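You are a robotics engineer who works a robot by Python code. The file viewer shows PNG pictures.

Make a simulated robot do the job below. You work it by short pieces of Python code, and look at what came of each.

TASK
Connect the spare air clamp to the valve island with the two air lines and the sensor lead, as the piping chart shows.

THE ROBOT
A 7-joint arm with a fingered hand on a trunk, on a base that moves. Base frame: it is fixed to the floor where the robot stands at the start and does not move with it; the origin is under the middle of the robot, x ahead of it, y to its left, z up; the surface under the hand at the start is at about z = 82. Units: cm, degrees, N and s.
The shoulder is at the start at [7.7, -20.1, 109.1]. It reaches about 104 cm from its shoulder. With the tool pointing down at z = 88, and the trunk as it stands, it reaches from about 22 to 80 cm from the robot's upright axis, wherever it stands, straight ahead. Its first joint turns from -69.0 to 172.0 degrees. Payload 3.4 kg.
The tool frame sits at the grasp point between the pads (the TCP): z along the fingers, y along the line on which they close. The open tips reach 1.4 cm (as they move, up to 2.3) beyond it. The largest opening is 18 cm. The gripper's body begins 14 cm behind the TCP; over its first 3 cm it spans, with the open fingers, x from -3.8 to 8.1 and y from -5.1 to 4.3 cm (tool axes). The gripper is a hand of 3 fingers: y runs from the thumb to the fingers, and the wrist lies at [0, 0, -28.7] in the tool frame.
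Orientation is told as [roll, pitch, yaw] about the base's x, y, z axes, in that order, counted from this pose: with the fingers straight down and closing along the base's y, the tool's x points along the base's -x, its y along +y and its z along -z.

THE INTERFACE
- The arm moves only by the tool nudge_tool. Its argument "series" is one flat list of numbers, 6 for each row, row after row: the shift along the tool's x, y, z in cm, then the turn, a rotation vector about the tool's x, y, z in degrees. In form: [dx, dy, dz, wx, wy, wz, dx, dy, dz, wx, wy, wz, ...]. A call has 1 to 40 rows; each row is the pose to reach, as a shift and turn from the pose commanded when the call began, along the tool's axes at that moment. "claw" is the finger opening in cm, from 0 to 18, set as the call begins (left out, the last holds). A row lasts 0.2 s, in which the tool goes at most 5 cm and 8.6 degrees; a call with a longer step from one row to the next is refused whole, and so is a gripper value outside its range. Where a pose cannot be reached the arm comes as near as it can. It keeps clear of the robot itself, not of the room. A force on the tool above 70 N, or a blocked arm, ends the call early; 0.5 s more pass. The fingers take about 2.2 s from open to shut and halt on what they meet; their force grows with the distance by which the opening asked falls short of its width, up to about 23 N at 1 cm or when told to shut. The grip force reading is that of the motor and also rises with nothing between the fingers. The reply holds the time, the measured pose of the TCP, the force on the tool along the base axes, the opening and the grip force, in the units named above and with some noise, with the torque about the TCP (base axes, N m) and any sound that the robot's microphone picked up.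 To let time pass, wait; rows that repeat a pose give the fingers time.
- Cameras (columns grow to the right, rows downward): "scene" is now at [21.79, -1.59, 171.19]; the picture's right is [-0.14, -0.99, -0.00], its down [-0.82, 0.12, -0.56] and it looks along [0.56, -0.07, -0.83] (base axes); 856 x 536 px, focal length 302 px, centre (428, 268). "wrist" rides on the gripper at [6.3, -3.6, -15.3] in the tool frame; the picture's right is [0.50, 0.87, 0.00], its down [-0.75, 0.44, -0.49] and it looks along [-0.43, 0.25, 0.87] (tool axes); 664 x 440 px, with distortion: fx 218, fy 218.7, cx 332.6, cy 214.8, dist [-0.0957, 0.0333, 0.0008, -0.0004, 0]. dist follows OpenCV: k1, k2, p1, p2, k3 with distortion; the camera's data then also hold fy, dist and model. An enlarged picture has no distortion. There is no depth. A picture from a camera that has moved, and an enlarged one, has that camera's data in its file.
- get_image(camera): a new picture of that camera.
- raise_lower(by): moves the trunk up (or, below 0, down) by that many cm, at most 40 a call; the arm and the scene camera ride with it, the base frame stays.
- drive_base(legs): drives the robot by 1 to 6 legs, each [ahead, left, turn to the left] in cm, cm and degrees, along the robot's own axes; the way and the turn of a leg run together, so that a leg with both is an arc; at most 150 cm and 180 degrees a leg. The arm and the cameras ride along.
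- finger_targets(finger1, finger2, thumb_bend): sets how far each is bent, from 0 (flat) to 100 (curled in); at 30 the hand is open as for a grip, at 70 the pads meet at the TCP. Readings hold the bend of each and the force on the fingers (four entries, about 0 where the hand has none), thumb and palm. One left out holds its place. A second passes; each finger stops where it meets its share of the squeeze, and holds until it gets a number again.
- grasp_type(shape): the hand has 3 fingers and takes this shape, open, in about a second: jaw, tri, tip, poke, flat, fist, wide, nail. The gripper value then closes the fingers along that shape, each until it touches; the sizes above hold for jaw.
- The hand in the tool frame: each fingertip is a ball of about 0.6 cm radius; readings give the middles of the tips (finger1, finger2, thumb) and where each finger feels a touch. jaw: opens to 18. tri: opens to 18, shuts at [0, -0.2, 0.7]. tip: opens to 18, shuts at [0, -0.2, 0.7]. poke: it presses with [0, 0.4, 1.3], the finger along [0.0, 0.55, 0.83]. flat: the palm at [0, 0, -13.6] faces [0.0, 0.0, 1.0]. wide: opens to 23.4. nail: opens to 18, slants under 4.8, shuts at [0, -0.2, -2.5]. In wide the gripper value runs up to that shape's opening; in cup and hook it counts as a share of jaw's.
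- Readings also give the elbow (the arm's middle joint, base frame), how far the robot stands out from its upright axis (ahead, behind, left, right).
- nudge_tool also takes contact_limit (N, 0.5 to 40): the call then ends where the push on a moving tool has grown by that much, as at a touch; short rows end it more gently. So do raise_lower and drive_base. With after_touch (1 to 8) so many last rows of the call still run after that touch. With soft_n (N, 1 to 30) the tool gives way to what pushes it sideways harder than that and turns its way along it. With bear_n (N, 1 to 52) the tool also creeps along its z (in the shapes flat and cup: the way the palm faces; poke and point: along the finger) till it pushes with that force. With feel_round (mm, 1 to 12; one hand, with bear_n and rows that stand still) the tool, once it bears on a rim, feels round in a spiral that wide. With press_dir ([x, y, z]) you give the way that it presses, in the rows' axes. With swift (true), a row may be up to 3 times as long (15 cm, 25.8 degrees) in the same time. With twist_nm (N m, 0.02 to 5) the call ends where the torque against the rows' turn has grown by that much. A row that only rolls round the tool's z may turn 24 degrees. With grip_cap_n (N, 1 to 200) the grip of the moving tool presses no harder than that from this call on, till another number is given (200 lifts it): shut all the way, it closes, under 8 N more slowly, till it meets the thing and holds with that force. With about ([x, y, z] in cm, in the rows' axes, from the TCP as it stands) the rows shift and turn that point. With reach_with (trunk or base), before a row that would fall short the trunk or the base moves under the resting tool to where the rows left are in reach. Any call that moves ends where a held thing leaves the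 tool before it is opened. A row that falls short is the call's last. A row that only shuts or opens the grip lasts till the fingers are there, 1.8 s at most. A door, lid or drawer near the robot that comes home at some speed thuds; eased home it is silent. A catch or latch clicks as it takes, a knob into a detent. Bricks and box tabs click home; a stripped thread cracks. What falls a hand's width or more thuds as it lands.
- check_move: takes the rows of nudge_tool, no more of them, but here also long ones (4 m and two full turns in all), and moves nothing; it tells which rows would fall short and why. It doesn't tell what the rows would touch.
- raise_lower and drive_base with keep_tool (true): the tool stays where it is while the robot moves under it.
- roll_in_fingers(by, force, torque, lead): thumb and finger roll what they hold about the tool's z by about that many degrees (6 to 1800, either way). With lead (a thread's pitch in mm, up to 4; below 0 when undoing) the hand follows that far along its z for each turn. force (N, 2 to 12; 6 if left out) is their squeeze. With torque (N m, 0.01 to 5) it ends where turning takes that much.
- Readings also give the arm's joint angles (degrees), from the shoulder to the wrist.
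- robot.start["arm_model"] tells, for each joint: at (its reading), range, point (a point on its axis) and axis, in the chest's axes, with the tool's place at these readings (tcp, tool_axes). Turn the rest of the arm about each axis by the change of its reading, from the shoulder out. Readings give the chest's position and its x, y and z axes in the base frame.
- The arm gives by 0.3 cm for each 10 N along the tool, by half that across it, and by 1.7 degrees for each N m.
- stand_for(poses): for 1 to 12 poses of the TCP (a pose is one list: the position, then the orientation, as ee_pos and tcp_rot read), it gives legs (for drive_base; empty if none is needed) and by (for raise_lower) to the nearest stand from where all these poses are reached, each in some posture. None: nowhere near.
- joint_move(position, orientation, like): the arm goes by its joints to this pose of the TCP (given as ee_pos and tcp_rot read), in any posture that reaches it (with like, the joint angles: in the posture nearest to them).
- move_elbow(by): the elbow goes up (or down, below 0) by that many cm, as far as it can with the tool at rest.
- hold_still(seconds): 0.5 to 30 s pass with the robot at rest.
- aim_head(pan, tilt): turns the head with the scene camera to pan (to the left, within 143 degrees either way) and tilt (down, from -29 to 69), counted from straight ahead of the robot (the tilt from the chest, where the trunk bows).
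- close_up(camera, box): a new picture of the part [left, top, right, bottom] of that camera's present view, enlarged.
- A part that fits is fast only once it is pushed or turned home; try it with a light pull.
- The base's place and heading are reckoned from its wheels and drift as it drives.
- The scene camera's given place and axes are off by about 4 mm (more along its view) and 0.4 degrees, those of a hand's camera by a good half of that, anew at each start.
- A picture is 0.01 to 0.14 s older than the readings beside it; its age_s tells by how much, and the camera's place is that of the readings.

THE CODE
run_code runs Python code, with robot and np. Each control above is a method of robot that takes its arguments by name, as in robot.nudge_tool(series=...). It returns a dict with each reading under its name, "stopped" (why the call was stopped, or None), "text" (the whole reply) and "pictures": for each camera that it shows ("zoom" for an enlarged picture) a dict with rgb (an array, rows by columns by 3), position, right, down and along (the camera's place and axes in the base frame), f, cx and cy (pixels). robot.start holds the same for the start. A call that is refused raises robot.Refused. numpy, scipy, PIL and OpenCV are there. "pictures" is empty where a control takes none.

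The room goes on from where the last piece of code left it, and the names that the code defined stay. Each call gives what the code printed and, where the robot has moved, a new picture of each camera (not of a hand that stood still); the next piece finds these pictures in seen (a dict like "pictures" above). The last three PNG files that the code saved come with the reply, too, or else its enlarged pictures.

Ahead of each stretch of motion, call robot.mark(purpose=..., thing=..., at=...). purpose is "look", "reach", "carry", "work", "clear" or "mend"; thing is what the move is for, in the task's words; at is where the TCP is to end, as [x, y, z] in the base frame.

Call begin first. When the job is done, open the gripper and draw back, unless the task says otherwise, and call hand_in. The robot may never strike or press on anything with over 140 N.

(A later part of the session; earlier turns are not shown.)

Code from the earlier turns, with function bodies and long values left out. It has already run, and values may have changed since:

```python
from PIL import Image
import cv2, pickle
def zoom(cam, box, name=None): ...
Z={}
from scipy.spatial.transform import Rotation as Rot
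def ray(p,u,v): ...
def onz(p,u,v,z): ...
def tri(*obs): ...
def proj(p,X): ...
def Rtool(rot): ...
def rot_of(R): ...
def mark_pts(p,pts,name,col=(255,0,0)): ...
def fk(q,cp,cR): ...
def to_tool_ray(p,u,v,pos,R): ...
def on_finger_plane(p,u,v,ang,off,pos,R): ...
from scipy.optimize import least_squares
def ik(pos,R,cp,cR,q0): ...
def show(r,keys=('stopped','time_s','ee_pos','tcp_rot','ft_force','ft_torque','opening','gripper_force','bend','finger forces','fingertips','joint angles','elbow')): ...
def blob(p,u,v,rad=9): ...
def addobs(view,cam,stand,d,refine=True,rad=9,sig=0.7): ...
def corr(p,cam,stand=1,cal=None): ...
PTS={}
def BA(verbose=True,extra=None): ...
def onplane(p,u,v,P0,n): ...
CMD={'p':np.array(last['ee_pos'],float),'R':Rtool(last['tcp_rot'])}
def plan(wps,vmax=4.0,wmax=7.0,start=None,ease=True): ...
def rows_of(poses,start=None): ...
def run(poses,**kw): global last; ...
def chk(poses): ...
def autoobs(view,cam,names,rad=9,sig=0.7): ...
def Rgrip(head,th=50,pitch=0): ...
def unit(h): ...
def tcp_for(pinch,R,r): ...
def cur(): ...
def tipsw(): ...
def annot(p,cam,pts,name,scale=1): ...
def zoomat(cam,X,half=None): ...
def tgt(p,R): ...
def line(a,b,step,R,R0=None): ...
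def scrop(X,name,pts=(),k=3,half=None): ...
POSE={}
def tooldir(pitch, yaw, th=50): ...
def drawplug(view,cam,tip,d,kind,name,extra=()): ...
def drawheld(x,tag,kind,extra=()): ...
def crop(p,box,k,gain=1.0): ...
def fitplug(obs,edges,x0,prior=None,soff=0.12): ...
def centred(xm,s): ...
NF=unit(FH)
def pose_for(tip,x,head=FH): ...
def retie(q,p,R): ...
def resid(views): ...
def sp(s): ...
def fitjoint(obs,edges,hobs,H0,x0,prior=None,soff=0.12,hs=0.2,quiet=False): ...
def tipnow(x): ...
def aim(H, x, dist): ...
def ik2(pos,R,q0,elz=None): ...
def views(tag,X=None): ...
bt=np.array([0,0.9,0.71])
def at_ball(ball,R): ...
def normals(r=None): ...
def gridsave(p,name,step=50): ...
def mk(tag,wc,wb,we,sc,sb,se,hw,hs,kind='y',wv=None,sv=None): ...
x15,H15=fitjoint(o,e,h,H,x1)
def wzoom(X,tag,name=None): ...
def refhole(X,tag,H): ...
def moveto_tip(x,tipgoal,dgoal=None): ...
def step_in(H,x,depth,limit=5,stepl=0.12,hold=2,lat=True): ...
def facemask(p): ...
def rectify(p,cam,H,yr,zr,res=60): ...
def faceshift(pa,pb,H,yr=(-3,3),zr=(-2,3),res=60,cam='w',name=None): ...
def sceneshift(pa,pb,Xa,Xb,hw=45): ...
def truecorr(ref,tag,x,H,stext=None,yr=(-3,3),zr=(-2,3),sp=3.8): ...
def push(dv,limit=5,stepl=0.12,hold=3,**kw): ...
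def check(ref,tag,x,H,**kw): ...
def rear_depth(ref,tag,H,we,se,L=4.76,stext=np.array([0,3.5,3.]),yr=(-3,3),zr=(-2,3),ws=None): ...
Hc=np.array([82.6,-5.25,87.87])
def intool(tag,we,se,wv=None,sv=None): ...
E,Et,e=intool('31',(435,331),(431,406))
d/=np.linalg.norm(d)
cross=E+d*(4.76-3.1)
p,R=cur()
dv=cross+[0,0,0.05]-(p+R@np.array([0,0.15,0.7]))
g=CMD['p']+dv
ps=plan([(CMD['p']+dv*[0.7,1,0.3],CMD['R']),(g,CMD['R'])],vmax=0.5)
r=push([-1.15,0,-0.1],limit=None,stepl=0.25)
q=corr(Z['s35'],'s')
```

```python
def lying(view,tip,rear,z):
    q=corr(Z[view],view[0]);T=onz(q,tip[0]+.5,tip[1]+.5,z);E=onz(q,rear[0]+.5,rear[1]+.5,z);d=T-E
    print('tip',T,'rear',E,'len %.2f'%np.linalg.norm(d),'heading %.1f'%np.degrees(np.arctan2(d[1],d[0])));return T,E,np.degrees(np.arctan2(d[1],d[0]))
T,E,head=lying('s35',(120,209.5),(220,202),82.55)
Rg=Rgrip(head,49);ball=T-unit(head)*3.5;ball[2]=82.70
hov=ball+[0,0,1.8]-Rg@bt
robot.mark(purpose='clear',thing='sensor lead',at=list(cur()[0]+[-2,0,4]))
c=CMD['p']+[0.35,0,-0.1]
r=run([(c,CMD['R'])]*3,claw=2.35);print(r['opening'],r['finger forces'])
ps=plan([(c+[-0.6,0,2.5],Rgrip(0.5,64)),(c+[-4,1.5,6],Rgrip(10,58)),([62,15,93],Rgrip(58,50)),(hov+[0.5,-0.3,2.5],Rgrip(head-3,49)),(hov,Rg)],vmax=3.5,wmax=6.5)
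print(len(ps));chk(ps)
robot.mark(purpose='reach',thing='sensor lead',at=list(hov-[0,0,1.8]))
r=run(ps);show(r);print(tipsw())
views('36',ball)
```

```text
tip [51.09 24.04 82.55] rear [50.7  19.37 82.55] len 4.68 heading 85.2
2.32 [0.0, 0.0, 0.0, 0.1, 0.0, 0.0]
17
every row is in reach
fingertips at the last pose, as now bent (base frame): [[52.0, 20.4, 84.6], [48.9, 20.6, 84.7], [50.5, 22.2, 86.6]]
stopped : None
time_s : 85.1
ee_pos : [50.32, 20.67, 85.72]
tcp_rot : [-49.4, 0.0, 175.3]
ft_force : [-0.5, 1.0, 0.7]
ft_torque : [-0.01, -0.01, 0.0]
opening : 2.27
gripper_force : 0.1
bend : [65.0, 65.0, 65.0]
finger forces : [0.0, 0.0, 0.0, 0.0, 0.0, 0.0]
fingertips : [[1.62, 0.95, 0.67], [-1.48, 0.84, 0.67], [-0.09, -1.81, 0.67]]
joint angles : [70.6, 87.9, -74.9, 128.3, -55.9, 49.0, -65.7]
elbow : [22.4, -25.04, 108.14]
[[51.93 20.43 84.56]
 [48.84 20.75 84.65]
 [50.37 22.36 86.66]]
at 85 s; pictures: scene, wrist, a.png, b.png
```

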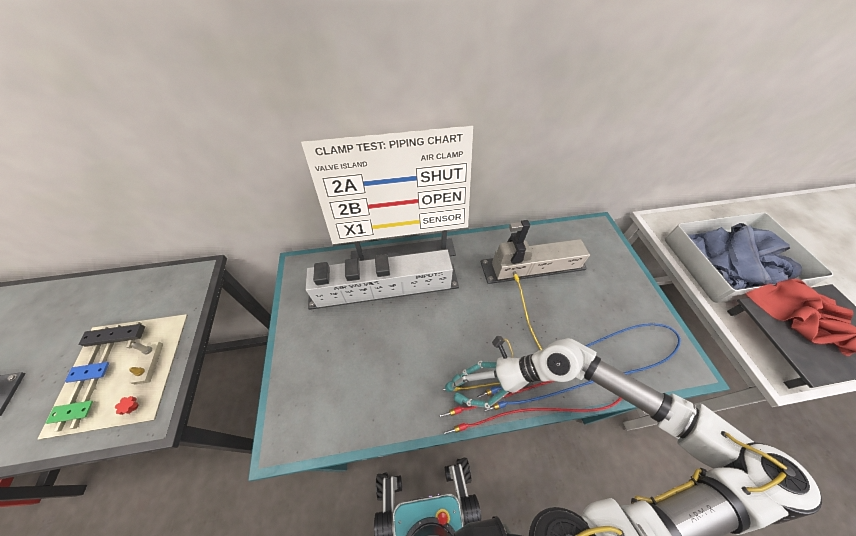

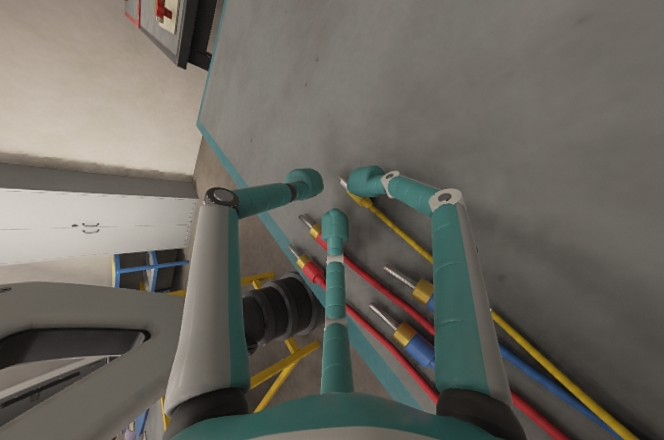

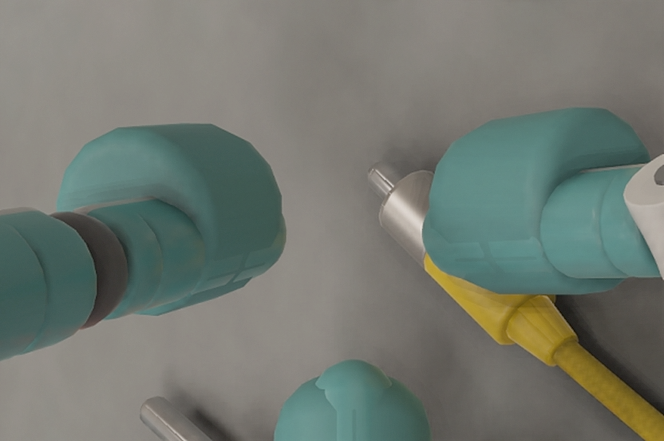

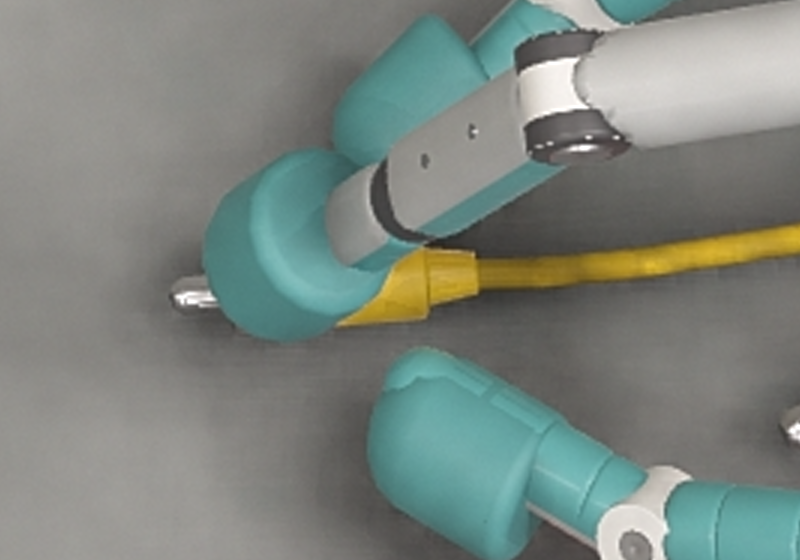

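```python
def descend(tag,wt,wr,st_,sr,L,spinch,preload=0.3,zc=82.55):
    qw,qs=corr(Z['w'+tag],'w'),corr(Z['s'+tag],'s');pts=[]
    for a,b in ((wt,st_),(wr,sr)):
        if a and b: X,e=tri((qw,a[0]+.5,a[1]+.5),(qs,b[0]+.5,b[1]+.5));print('tri',X,e,'wrist on z',onz(qw,a[0]+.5,a[1]+.5,zc))
        elif a: X=onz(qw,a[0]+.5,a[1]+.5,zc)
        else: X=onz(qs,b[0]+.5,b[1]+.5,zc)
        pts.append(X)
    T,E=pts;d=T-E;head=np.degrees(np.arctan2(d[1],d[0]));goal=(T+E)/2+unit(head)*(L/2-spinch);goal[2]=82.70
    p,R=cur();now=p+R@bt;print('heading',head,'len',np.linalg.norm(d),'goal',goal,'shift',goal-now)
    return goal-now,head
dv,head=descend('36',(372,169),(567,353),(169,297),(476,273),4.76,3.5)
def go_down(dv,head,th=49,preload=0.28):
    Rg=Rgrip(head,th);b0=CMD['p']+CMD['R']@bt
    pts=[b0+dv*[.7,.7,.25],b0+dv*[1,1,.5],b0+dv*[1,1,.72],b0+dv+[0,0,0.25],b0+dv+[0,0,0.05],b0+dv+[0,0,-0.12],b0+dv+[0,0,-preload]]
    ps=[(b-Rg@bt,Rg) for b in pts];ps+=[ps[-1]]*3
    r=run(ps,contact_limit=14);print(r['stopped'],r.get('mean force'),r['finger forces'],r['fingertips']);normals();print(tipsw());return r
r=go_down(dv,head);views('37',tipsw()[:2].mean(0))
```

```text
tri [51.13 24.12 82.52] [0.01, 0.01] wrist on z [51.13 24.09 82.55]
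tri [50.77 19.36 82.43] [0.01, 0.01] wrist on z [50.81 19.29 82.55]
heading 85.68240001412461 len 4.781281150898874 goal [50.87 20.62 82.7 ] shift [ 0.55  0.   -1.87]
None [0.28, -0.38, 3.25] [1.7, 1.9, 0.0, 0.0, 0.1, 0.0] [[1.55, 0.81, 0.65], [-1.54, 0.71, 0.72], [-0.09, -1.81, 0.67]]
 offset (world) [-0.27  0.49 -0.78]
 offset (world) [ 0.27  0.27 -0.89]
[[52.54 20.45 82.71]
 [49.47 20.8  82.75]
 [51.04 22.29 84.69]]
at 88 s; pictures: scene, wrist, a.png, b.png
```

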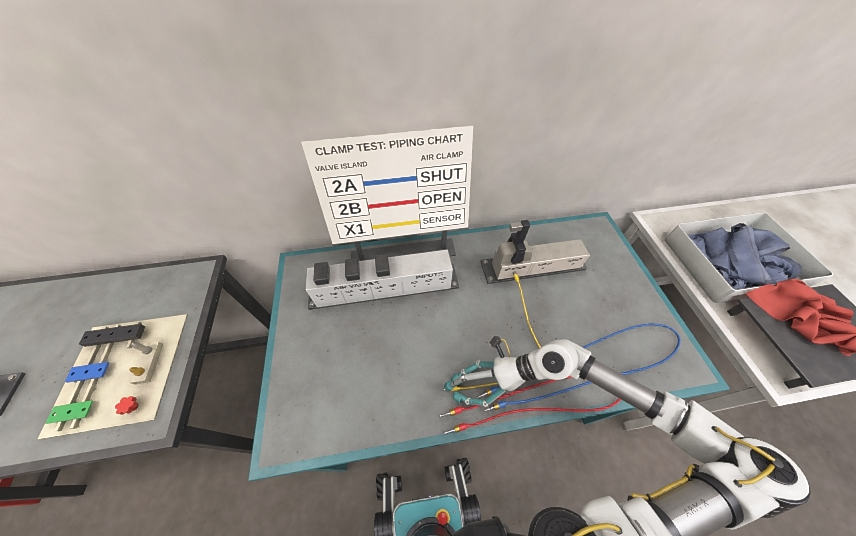

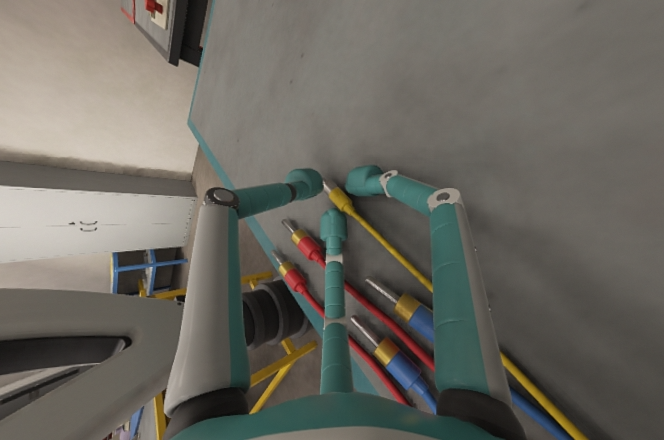

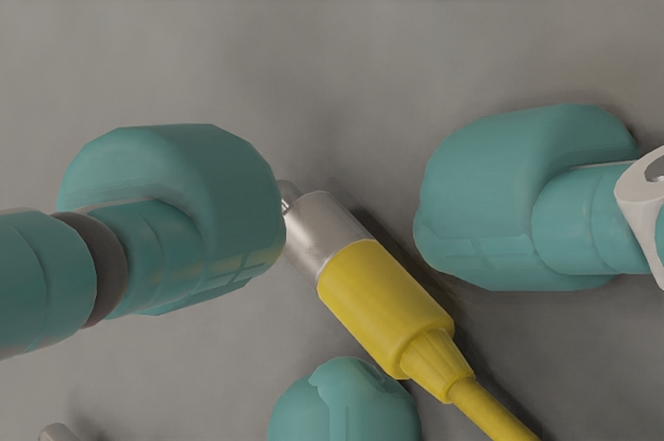

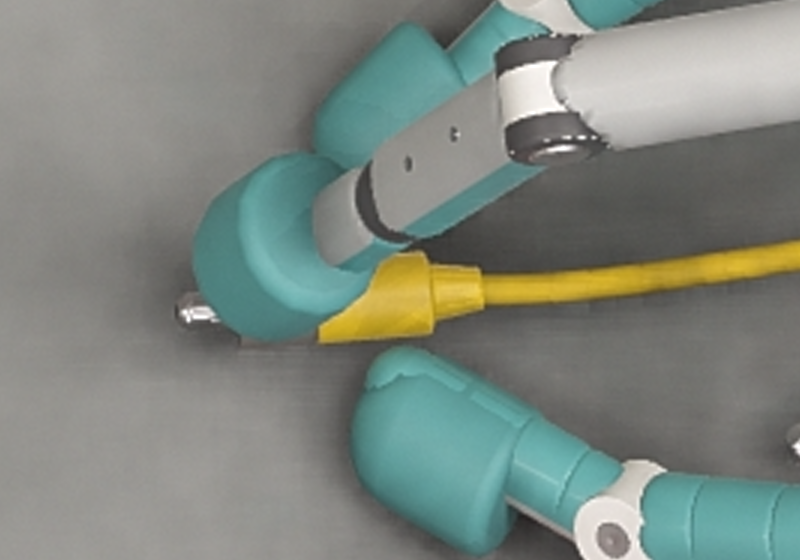

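```python
robot.mark(purpose='work',thing='sensor lead',at=list(cur()[0]))
r=push([-0.1,0,-0.33],limit=None,stepl=0.2,hold=2)
r=robot.finger_targets(finger1=73,finger2=73);last=r;print(r['mean force'],r['finger forces'],r['fingertips']);normals()
robot.mark(purpose='carry',thing='sensor lead',at=[77.2,27.8,88.8])
ps=plan([(CMD['p']+[0.1,0,1.5],CMD['R']),(CMD['p']+[1.5,0.6,5.5],Rgrip(head-6,49))],vmax=1.8)
r=run(ps);normals()
r=robot.finger_targets(finger1=90,finger2=90,thumb_bend=65.5);last=r;print(r['finger forces'],r['fingertips']);normals()
views('38')
```

```text
stopped None | F [1.47, 0.1, 8.94] | fingers [4.6, 5.2, 0.0, 0.0, 0.1, 0.0] [[1.6, 0.68, 0.56], [-1.49, 0.66, 0.65], [-0.09, -1.81, 0.67]]
[0.34, 0.13, 3.44] [5.4, 5.0, 0.0, 0.0, 0.0, 0.0] [[1.11, 0.46, 0.56], [-1.05, 0.33, 0.57], [-0.09, -1.81, 0.67]]
 offset (world) [-0.34  0.11 -0.23]
 offset (world) [ 0.43  0.03 -0.22]
 offset (world) [-0.41  0.06 -0.03]
 offset (world) [ 0.31  0.02 -0.08]
[8.0, 7.8, 0.0, 0.0, 0.0, 0.0] [[0.99, 0.18, 0.55], [-0.89, 0.07, 0.65], [-0.09, -1.81, 0.67]]
 offset (world) [-0.26  0.19  0.04]
 offset (world) [ 0.42 -0.16  0.01]
at 92 s; pictures: scene, wrist, a.png, b.png
```

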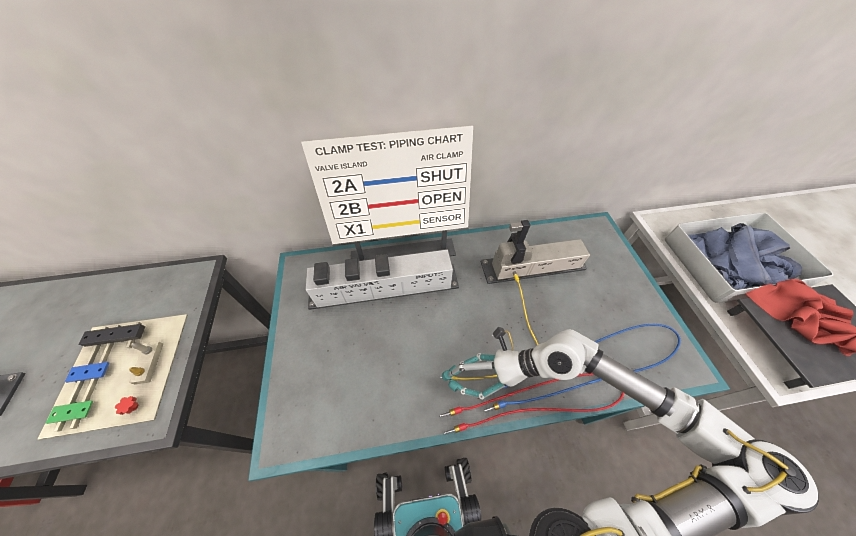

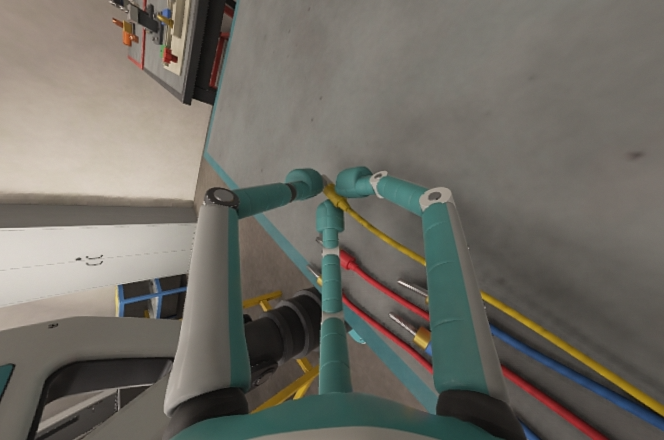

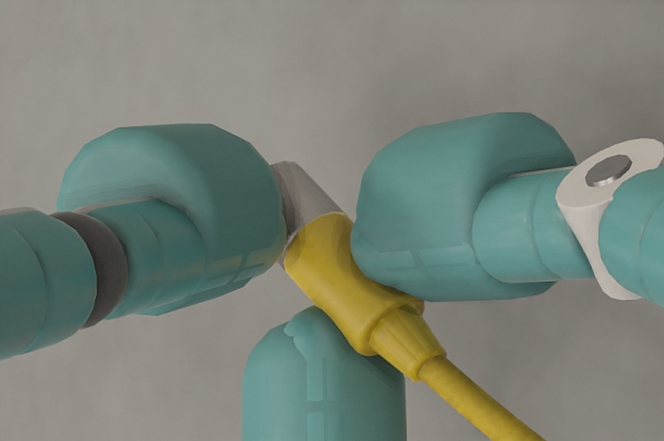

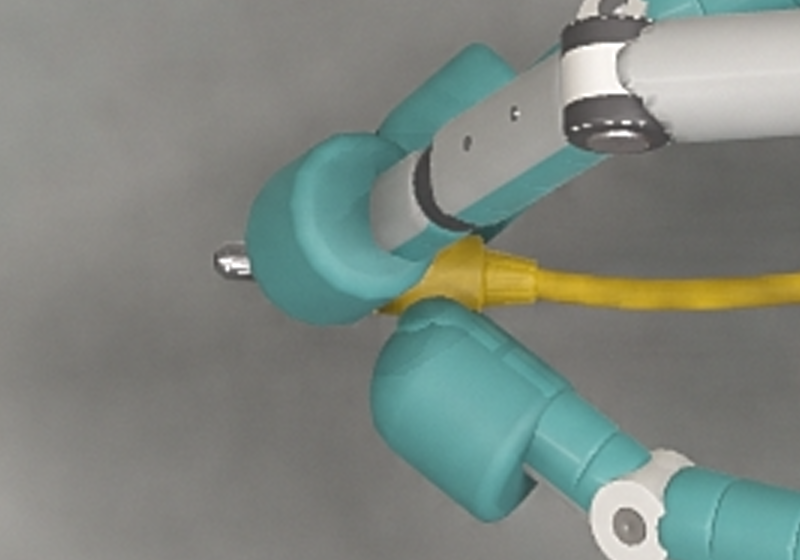

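```python
Z['w38c']=crop(Z['w38'],(240,140,480,420),3,1.15);gridsave(Z['w38c'],'a.png')
Z['s38c']=crop(Z['s38'],(190,190,590,360),3,1.0);gridsave(Z['s38c'],'b.png')
```

```text
at 92 s; pictures: a.png, b.png
```

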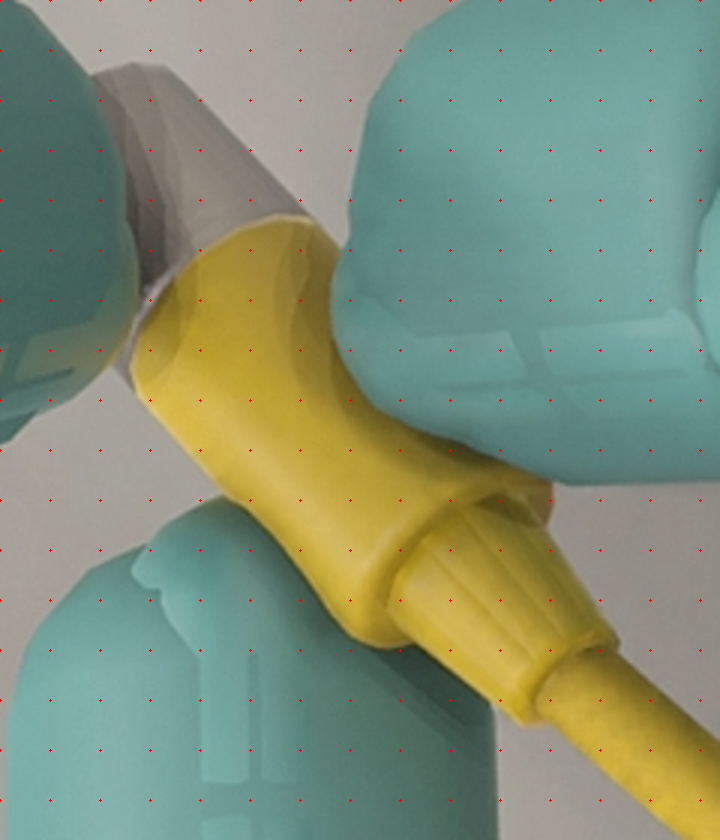

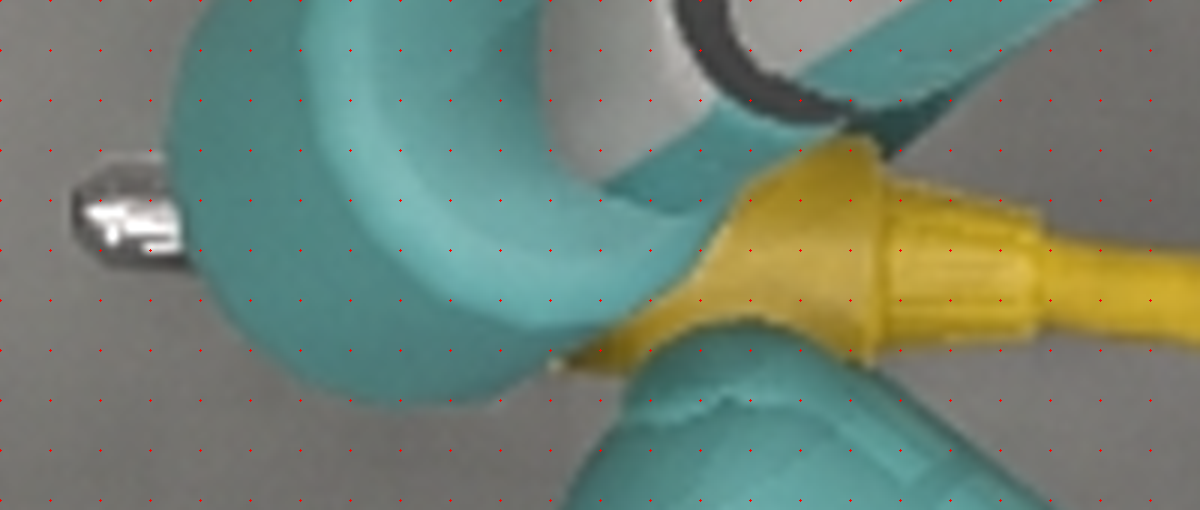

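```python
o38,e38,_=mk('38',[(172,72),(290,195),(118,370)],[(335,243),(140,397),(222,492),(345,628)],(570,680),[],[(600,372),(850,134)],(1039,275),None,None)
o38+=[('s38c','s','38',0,70,212,.03)]
x38=fitplug(o38,e38,x15,prior=centred(0.04,3.4))
d=tooldir(*x38[3:]);bm=np.array(last['fingertips'])[:2].mean(0);print('pinch s',(x38[:3]-bm)@d,'perp',(x38[:3]-bm)-((x38[:3]-bm)@d)*d)
HX=PTS['X1']+np.array([0.05,0,0.08])
pp,Rp=pose_for(HX-2.0*NF,x38);print(pp)
ps=plan([([59,24,90.5],Rgrip(64,49)),([68,26.5,90.5],Rgrip(35,49)),(pp+[-2,-0.1,0.5],Rgrip(7,49)),(pp,Rp)],vmax=2.6,wmax=6)
print(len(ps));chk(ps)
```

```text
fit [ 0.15 -2.05  3.1   2.75 -1.66  0.02  0.02] 
res [-0.2  0.2 -0.2 -0.2  0.1 -0.1  0.4  0.6  0.6 -0.4 -0.   0.3 -0.2 -0.2  0.   0.1  0.1  0.3]
sd [0.04 0.06 0.09 0.95 0.36]
pinch s 3.318760794921409 perp [0.01 0.07 0.07]
[76.7  27.77 88.35]
16
every row is in reach
fingertips at the last pose, as now bent (base frame): [[76.6, 26.8, 88.0], [76.7, 28.7, 88.1], [78.0, 27.9, 89.3]]
at 92 s; pictures: scene, wrist
```

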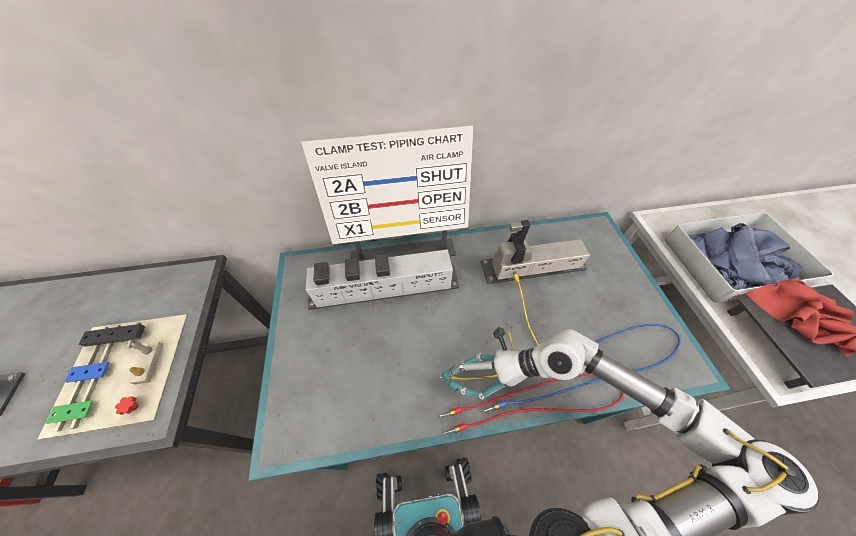

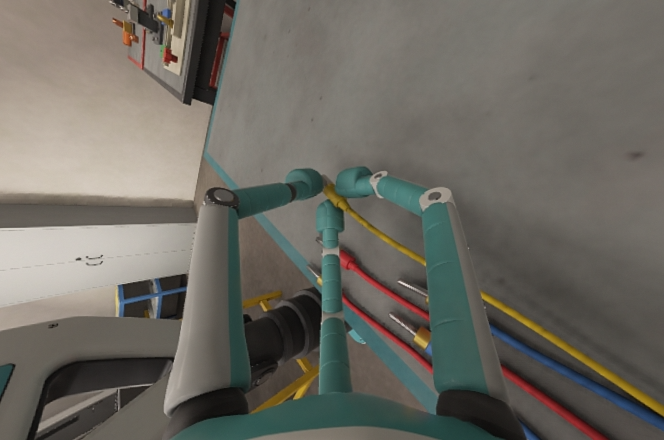

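```python
robot.mark(purpose='carry',thing='sensor lead',at=list(pp))
r=run(ps);show(r);normals();views('39',tipnow(x38))
```

```text
stopped : None
time_s : 96.2
ee_pos : [76.3, 27.87, 88.38]
tcp_rot : [-47.2, -0.1, 92.3]
ft_force : [0.1, 0.6, -0.1]
ft_torque : [-0.04, -0.02, -0.02]
opening : 0.62
gripper_force : 7.4
bend : [69.0, 70.0, 65.0]
finger forces : [7.3, 7.2, 0.0, 0.0, 0.0, 0.0]
fingertips : [[0.99, 0.18, 0.55], [-0.85, 0.16, 0.6], [-0.09, -1.81, 0.67]]
joint angles : [89.9, 37.5, -71.8, 119.8, -138.0, 91.2, 71.6]
elbow : [50.03, -7.99, 104.21]
 offset (world) [-0.07  0.34 -0.07]
 offset (world) [ 0.01 -0.35 -0.09]
at 96 s; pictures: scene, wrist, a.png, b.png
```

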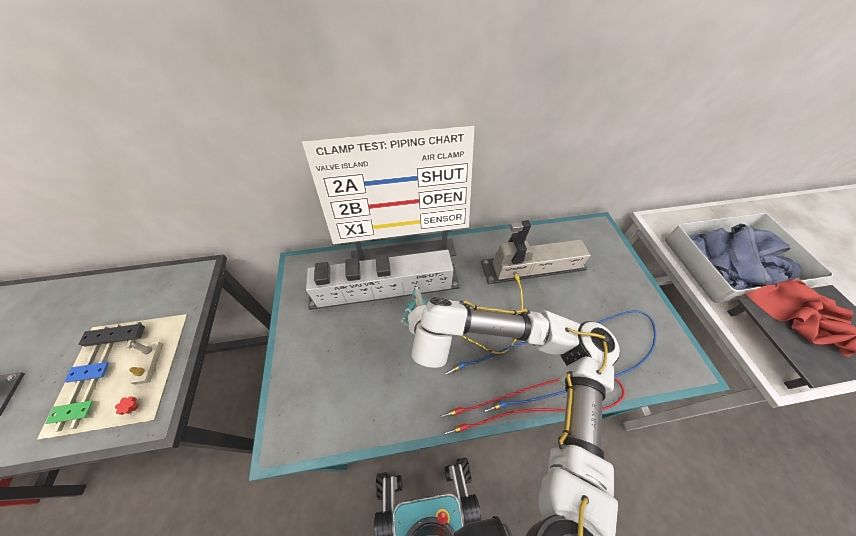

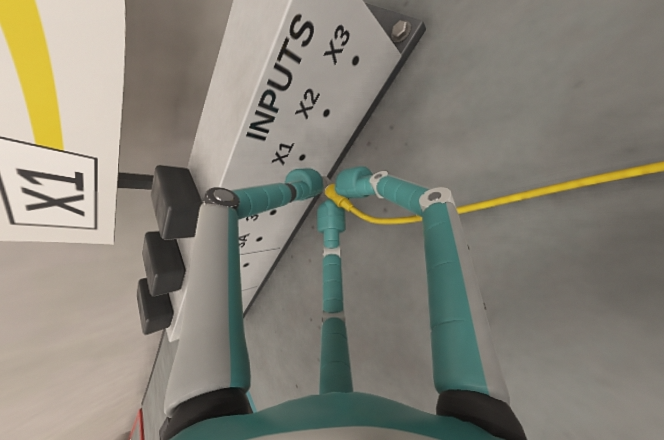

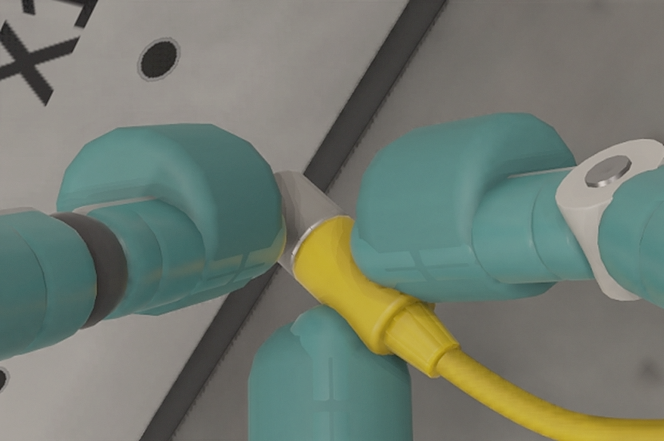

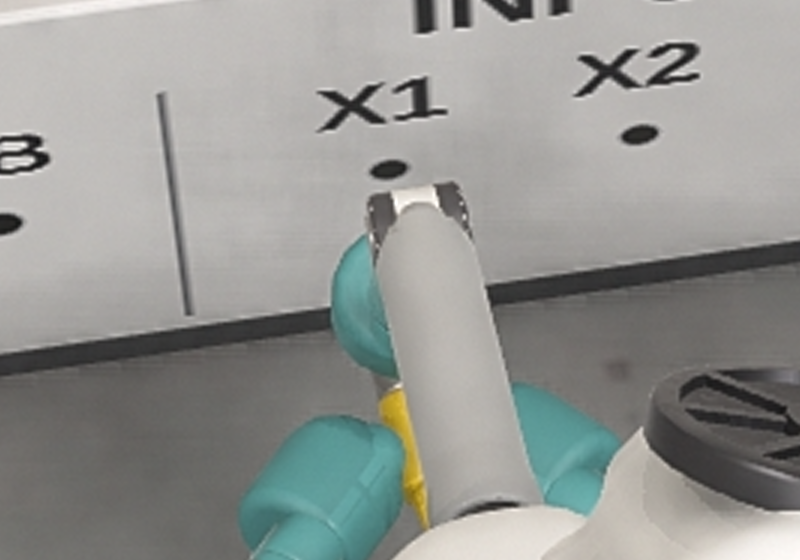

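```python
Z['w39c']=crop(Z['w39'],(240,140,480,420),3,1.15);gridsave(Z['w39c'],'a.png')
Z['s39c']=crop(Z['s39'],(300,330,500,560),3,1.0);gridsave(Z['s39c'],'b.png')
print(blob(Z['w39'],159,59,34),blob(Z['s39'],388,169,28))
def holes_pnp(tag,names):
    out={}
    for n in names:
        z=wzoom(PTS[n],tag);q=corr(z,'w');u0=proj(q,PTS[n]);u=blob(z,*u0,36);out[n]=(z,u);print(n,np.round(u0),np.round(u,1))
    def f(x):
        res=[]
        for n,(z,u) in out.items():
            q=corr(z,'w');Rr=Rot.from_rotvec(np.radians(x[3:])).as_matrix()
            X=PTS[names[0]]+x[:3]+Rr@(PTS[n]-PTS[names[0]])
            res+=list((proj(q,X)-np.array(u)-.5)/1.0)
        return np.r_[res,x[3:]/0.2,x[:3]/0.3]
    s=least_squares(f,np.zeros(6));C=np.linalg.inv(s.jac.T@s.jac);print('offset',s.x,'res',s.fun.round(1),'sd',np.sqrt(np.diag(C)))
    return PTS[names[0]]+s.x[:3]
HXw=holes_pnp('39',['X1','X2','X3','3B','3A'])
print(HXw)
```

```text
(np.float64(158.42299076368727), np.float64(59.0451682634668)) (np.float64(388.8040133536541), np.float64(169.43720852720054))
X1 [337. 226.] [330.8 221.8]
X2 [332. 227.] [326.2 221.3]
X3 [328. 227.] [322.1 220.1]
3B [339. 220.] [333.8 219. ]
3A [341. 216.] [337.9 215.9]
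offset [ 0.03 -0.01  0.1  -0.09 -0.    0.13] res [ 0.3  0.4  0.2  0.3 -0.2 -0.3  0.4 -0.2 -0.7 -0.3 -0.5 -0.   0.7  0.1 -0.   0.3] sd [0.02 0.01 0.02 0.11 0.2  0.11]
[82.36 27.75 87.77]
at 96 s; pictures: a.png, b.png
```

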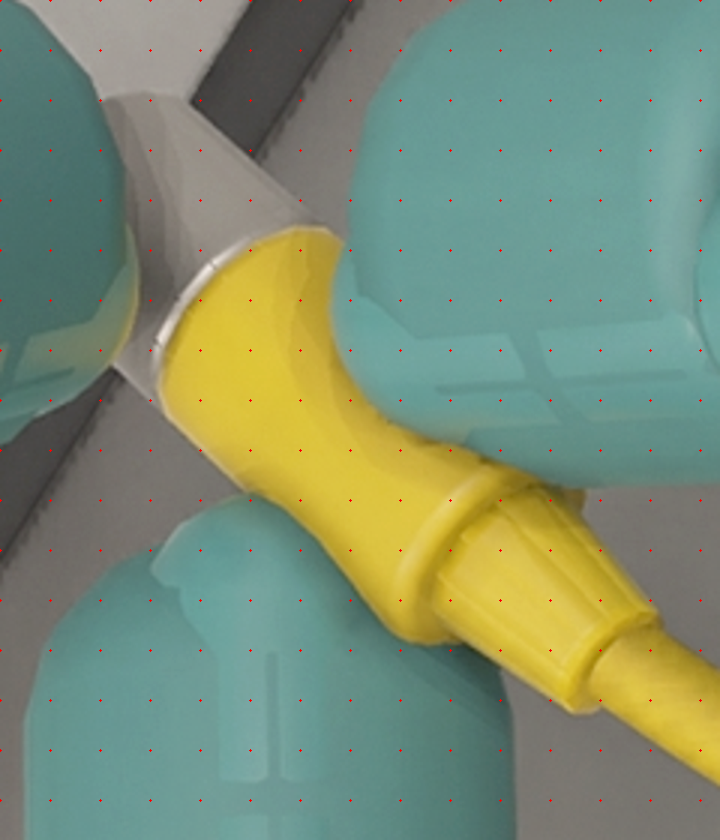

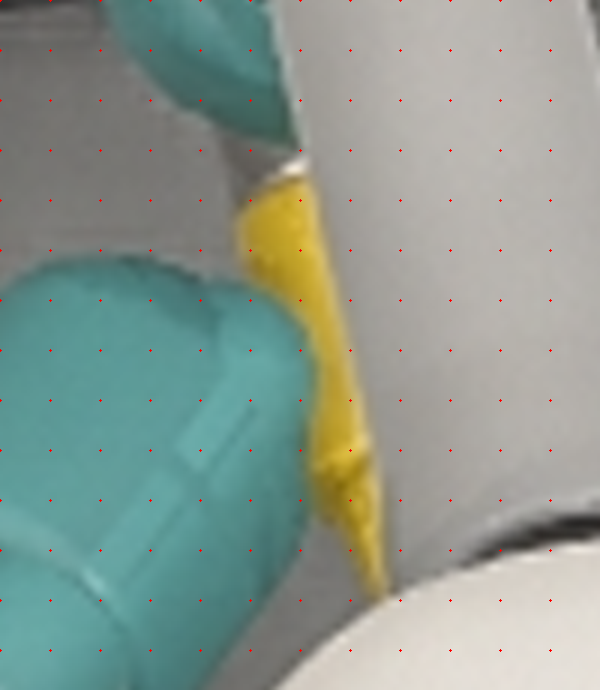

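```python
def fitall(obs,edges,rims,hobs,H0,x0,hs=0.03,prior=None,soff=0.15):
    tags=sorted({o[2] for o in obs+edges+hobs+rims if o[1]=='s'})
    Q={o[0]:corr(Z[o[0]],o[1]) for o in obs+edges+hobs+rims}
    TT=np.linspace(0,2*np.pi,721)
    def f(x):
        d=tooldir(x[3],x[4]);res=[];H=x[5:8]
        def off(view,cam,tag):
            q=Q[view]
            if cam!='s': return 0
            i=tags.index(tag);return x[8+2*i]*q['right']+x[9+2*i]*q['down']
        def px(q,X,u,v,sg): return list((proj(q,X)-(u+.5,v+.5))*((X-q['position'])@q['along'])/q['f']/sg)
        for view,cam,tag,s,u,v,sg in obs:
            p,R=POSE[tag];res+=px(Q[view],p+R@(x[:3]-s*d)+off(view,cam,tag),u,v,sg)
        for view,cam,tag,rad,u,v,sg in edges:
            p,R=POSE[tag];t=p+R@x[:3]+off(view,cam,tag);o,e=ray(Q[view],u+.5,v+.5);n=np.cross(e,R@d);n/=np.linalg.norm(n)
            res.append((abs((t-o)@n)-rad)/sg)
        for view,cam,tag,s,rad,u,v,sg in rims:   # point on the near half of a ring
            p,R=POSE[tag];dw=R@d;c=p+R@(x[:3]-s*d)+off(view,cam,tag);o,e=ray(Q[view],u+.5,v+.5)
            n=np.cross(e,dw);sn=np.linalg.norm(n);n/=sn;m=np.cross(dw,n);m*=-np.sign(m@e)
            h=np.clip((o-c)@n,-rad*.97,rad*.97);X=c+h*n+np.sqrt(rad*rad-h*h)*m
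            res.append((X-o)@np.cross(n,e)/sg)
        for view,cam,tag,u,v,sg in hobs: res+=px(Q[view],H+off(view,cam,tag),u,v,sg)
        res+=list(x[8:]/soff)+list((H-H0)/hs)
        if prior: res+=list(prior(x,d))
        return np.array(res)
    s=least_squares(f,np.r_[x0[:5],H0,np.zeros(2*len(tags))],loss='soft_l1',f_scale=2)
    x=s.x;C=np.linalg.inv(s.jac.T@s.jac);p,R=cur()
    J=np.zeros((3,len(x)));J[:,:3]=-R;J[:,5:8]=np.eye(3);d=R@tooldir(x[3],x[4])
    print('fit',x,'\nres',s.fun.round(1))
    print('hole - tip',x[5:8]-(p+R@x[:3]),'sd',np.sqrt(np.diag(J@C@J.T)),'axis heading %.1f pitch %.1f'%(np.degrees(np.arctan2(d[1],d[0])),np.degrees(np.arcsin(d[2]))),'sd',np.sqrt(np.diag(C))[3:5])
    dt=tooldir(*x[3:5]);bm=np.array(last['fingertips'])[:2].mean(0);print('pinch s',(x[:3]-bm)@dt,'perp',(x[:3]-bm)-((x[:3]-bm)@dt)*dt)
    return x[:5],x[5:8]
o,e,h=mk('39',[(192,103),(300,208),(117,367)],[(342,240),(166,412),(243,487),(392,628)],(620,667),[(217,130),(235,195)],[(238,222),(315,510)],None,(158.4,59.0),(388.8,169.4))
rims=[('w39c','w','39',2.16,.59,*u,.03) for u in [(185,308),(240,250)]]+[('s39c','s','39',2.16,.59,*u,.04) for u in [(270,188),(303,177)]]
x39,H39=fitall(o,e,rims,h,HXw,x38,prior=centred(0.05,3.3))
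drawheld(x39,'39','y',[H39])
```

```text
fit [-0.07 -1.91  3.25  3.57  2.38 82.36 27.75 87.78 -0.01  0.07] 
res [-0.6 -1.   1.6 -0.   1.2 -0.1 -0.2  0.1 -0.2  0.6  0.2  0.2 -1.1 -0.3 -0.4 -0.7  0.1  0.3  0.1 -0.2 -0.3 -0.   0.5  0.  -0.2  0.3  0.3]
hole - tip [ 2.38 -0.34  0.21] sd [0.04 0.03 0.09] axis heading 4.7 pitch 0.8 sd [1.78 0.71]
pinch s 3.3763386836199345 perp [0.   0.25 0.23]
at 96 s; pictures: a.png, b.png
```

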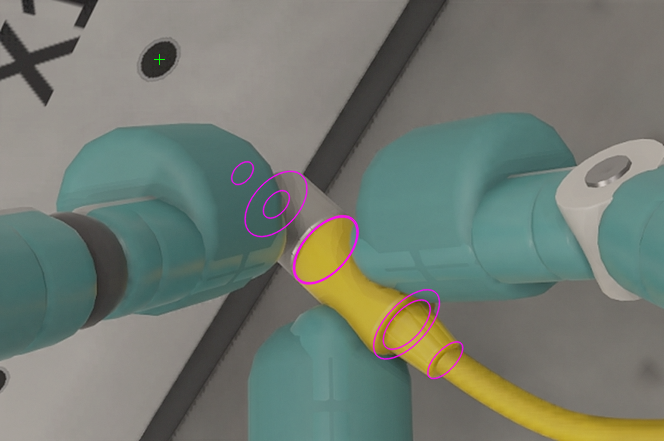

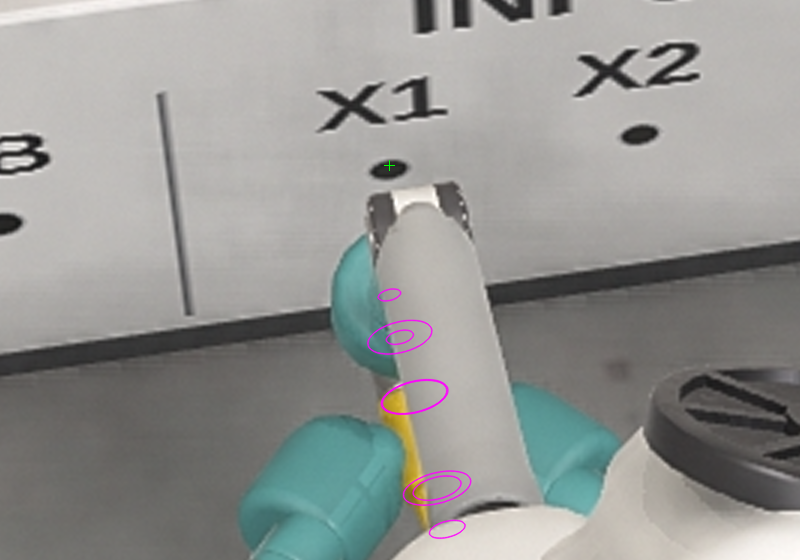

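```python
def pinchprior(perp,sp,sg=0.06):
    bm=np.array(last['fingertips'])[:2].mean(0)
    def pr(x,d):
        v=x[:3]-bm;s=v@d;w=v-s*d;dn=np.cross(d,[1,0,0]);dn*=np.sign(dn[1])
        return [w[0]/0.05,(w@dn-perp)/sg,(s-sp)/0.06]
    return pr
x39,H39=fitall(o,e,rims,h,HXw,x38,prior=pinchprior(0.19,3.33))
a=moveto_tip(x39,H39-1.3*NF,NF);b=moveto_tip(x39,H39-0.4*NF,NF)
ps=plan([a],vmax=0.35,wmax=1.5,ease=False)+line(a[0],b[0],0.3,b[1])
robot.mark(purpose='work',thing='sensor lead into X1',at=list(b[0]+0.8*NF))
r=run(ps);show(r,('stopped','ee_pos','tcp_rot','ft_force','finger forces','fingertips'))
views('40',tipnow(x39))
HXw2=holes_pnp('40',['X2','X3','3A','2B'])+PTS['X1']-PTS['X2'];print(HXw2,'tip-hole',tipnow(x39)-HXw2)
drawheld(x39,'40','y',[HXw2])
```

```text
fit [-0.06 -1.89  3.2   2.65  2.7  82.35 27.74 87.79 -0.03  0.07] 
res [-0.8 -0.9  1.5 -0.1  1.  -0.1 -0.3 -0.2 -0.5  0.7  0.3  0.4 -0.5 -0.2 -0.4 -1.  -0.   0.5 -0.2 -0.9 -0.3 -0.2  0.5 -0.2 -0.4  0.4  0.6  1.2  0.1]
hole - tip [ 2.42 -0.33  0.2 ] sd [0.03 0.03 0.09] axis heading 5.0 pitch -0.1 sd [1.6  0.63]
pinch s 3.333120031186895 perp [0.03 0.19 0.18]
stopped : None
ee_pos : [78.28, 27.78, 88.68]
tcp_rot : [-47.4, -0.3, 88.0]
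ft_force : [0.0, -1.0, -0.3]
finger forces : [6.1, 5.5, 0.0, 0.1, 0.1, 0.1]
fingertips : [[0.99, 0.18, 0.55], [-0.83, 0.18, 0.62], [-0.09, -1.81, 0.67]]
X2 [331. 226.] [323.7 219. ]
X3 [327. 228.] [321.4 217.7]
3A [340. 214.] [333.7 212. ]
2B [342. 213.] [336.2 211.8]
offset [ 0.03 -0.05  0.15 -0.04 -0.    0.01] res [ 0.5  0.1 -0.4 -0.  -0.1  0.  -0.1 -0.1 -0.2 -0.   0.   0.1 -0.2  0.5] sd [0.03 0.01 0.03 0.11 0.2  0.1 ]
[82.36 27.72 87.82] tip-hole [-0.44 -0.01  0.08]
at 99 s; pictures: scene, wrist, a.png, b.png
```

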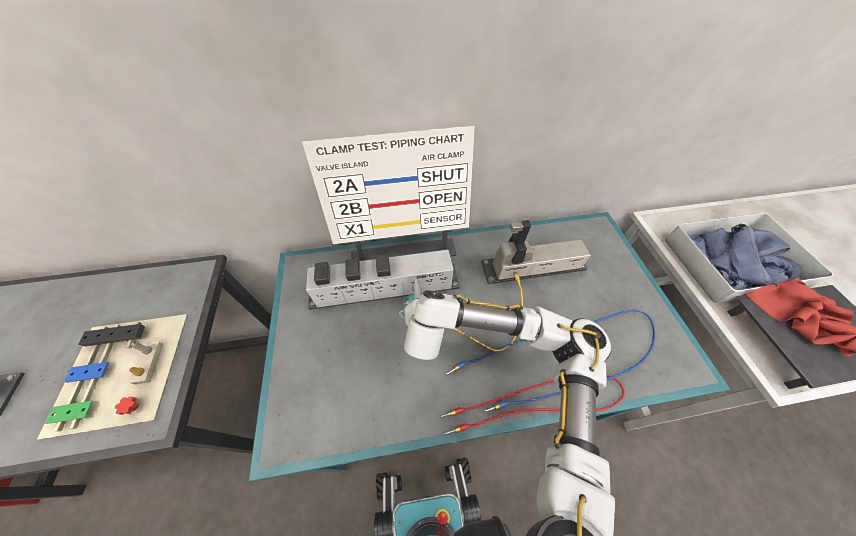

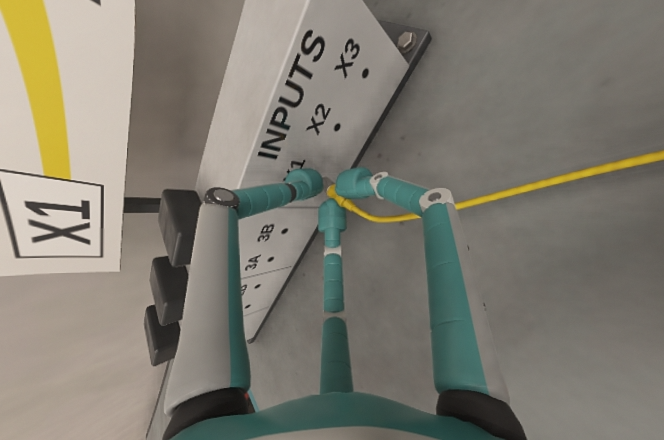

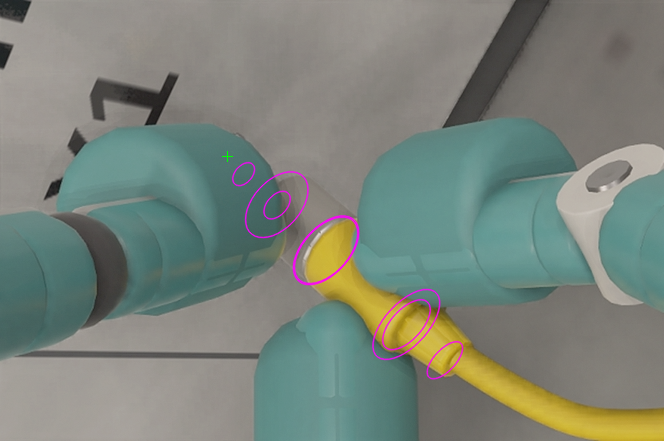

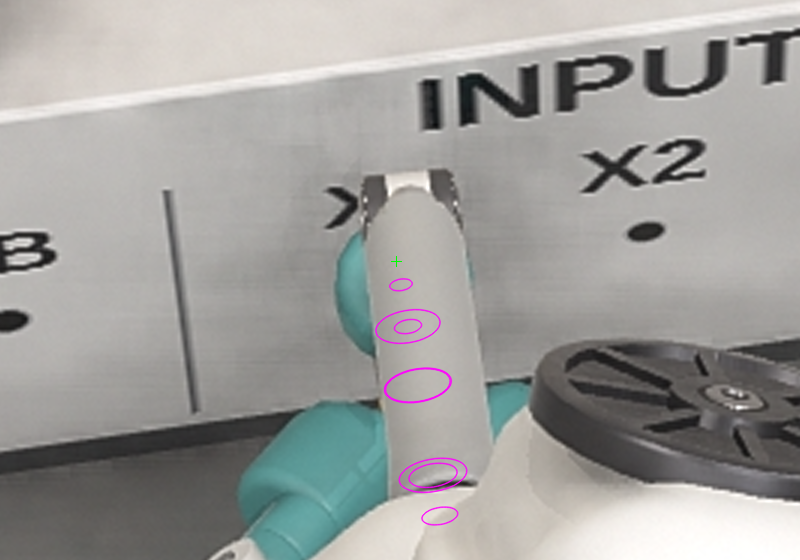

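```python
normals();print(last.get('touch'))
Z['w40c']=crop(Z['w40'],(240,140,480,420),3,1.15);gridsave(Z['w40c'],'a.png')
g=Z['w40c']['rgb'][60:420,60:420].astype(float).mean(2);g=np.clip((g-120)*4,0,255).astype(np.uint8);Image.fromarray(cv2.resize(g,None,fx=2,fy=2)).save('b.png')
```

```text
offset (world) [-0.06  0.35 -0.14]
 offset (world) [-0.06 -0.42 -0.23]
[[0.64, 0.33, 0.59], [-0.41, 0.38, 0.74], None]
at 99 s; pictures: a.png, b.png
```

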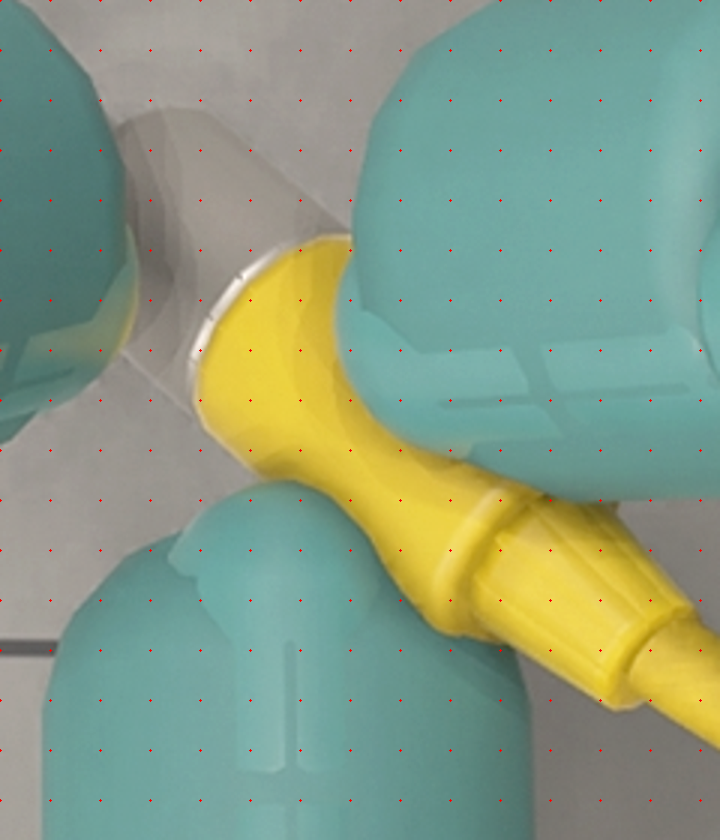

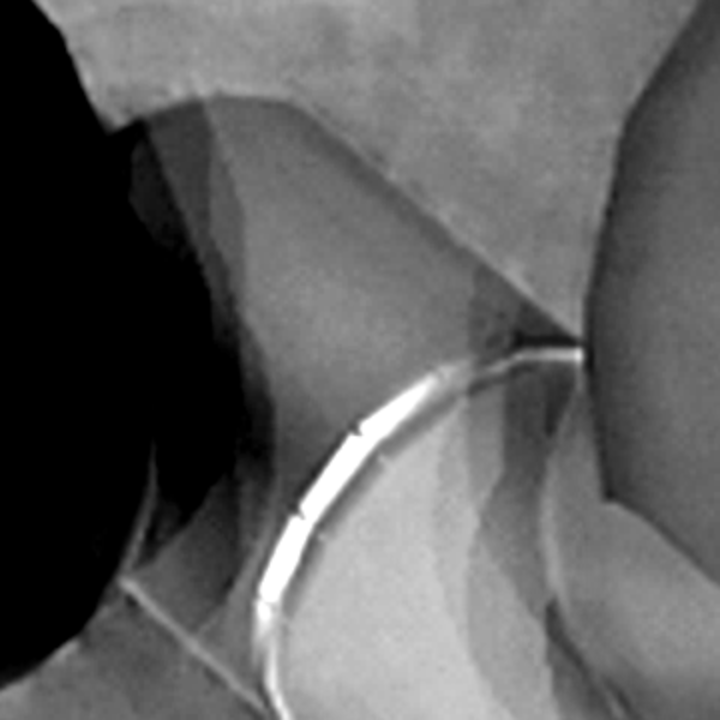

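```python
o,e,h=mk('40',[(215,117),(280,172),(340,224),(124,353),(188,412)],[(207,430),(250,470),(432,620)],(655,659),[],[],None,None,None)
rims=[('w40c','w','40',2.16,.59,*u,.03) for u in [(215,318),(255,272)]]
pp_=pinchprior(0.33,3.35,0.1)
x40,H40=fitall(o,e,rims,[],HXw2,x39,prior=lambda x,d:pp_(x,d)+[(x[3]-3.0)/1.5])
drawheld(x40,'40','y',[H40])
```

```text
fit [-0.09 -1.76  3.28  3.65  3.9  82.36 27.72 87.82] 
res [ 0.  -0.7  0.7  0.5  0.2  0.7  1.   0.1  0.4 -1.9 -0.1  0.1  0.   0.   0.   1.   1.2 -1.   0.4]
hole - tip [ 0.47 -0.03  0.06] sd [0.06 0.05 0.09] axis heading 1.9 pitch 1.1 sd [1.34 0.7 ]
pinch s 3.2929057291761943 perp [0.05 0.33 0.32]
at 99 s; pictures: a.png, b.png
```

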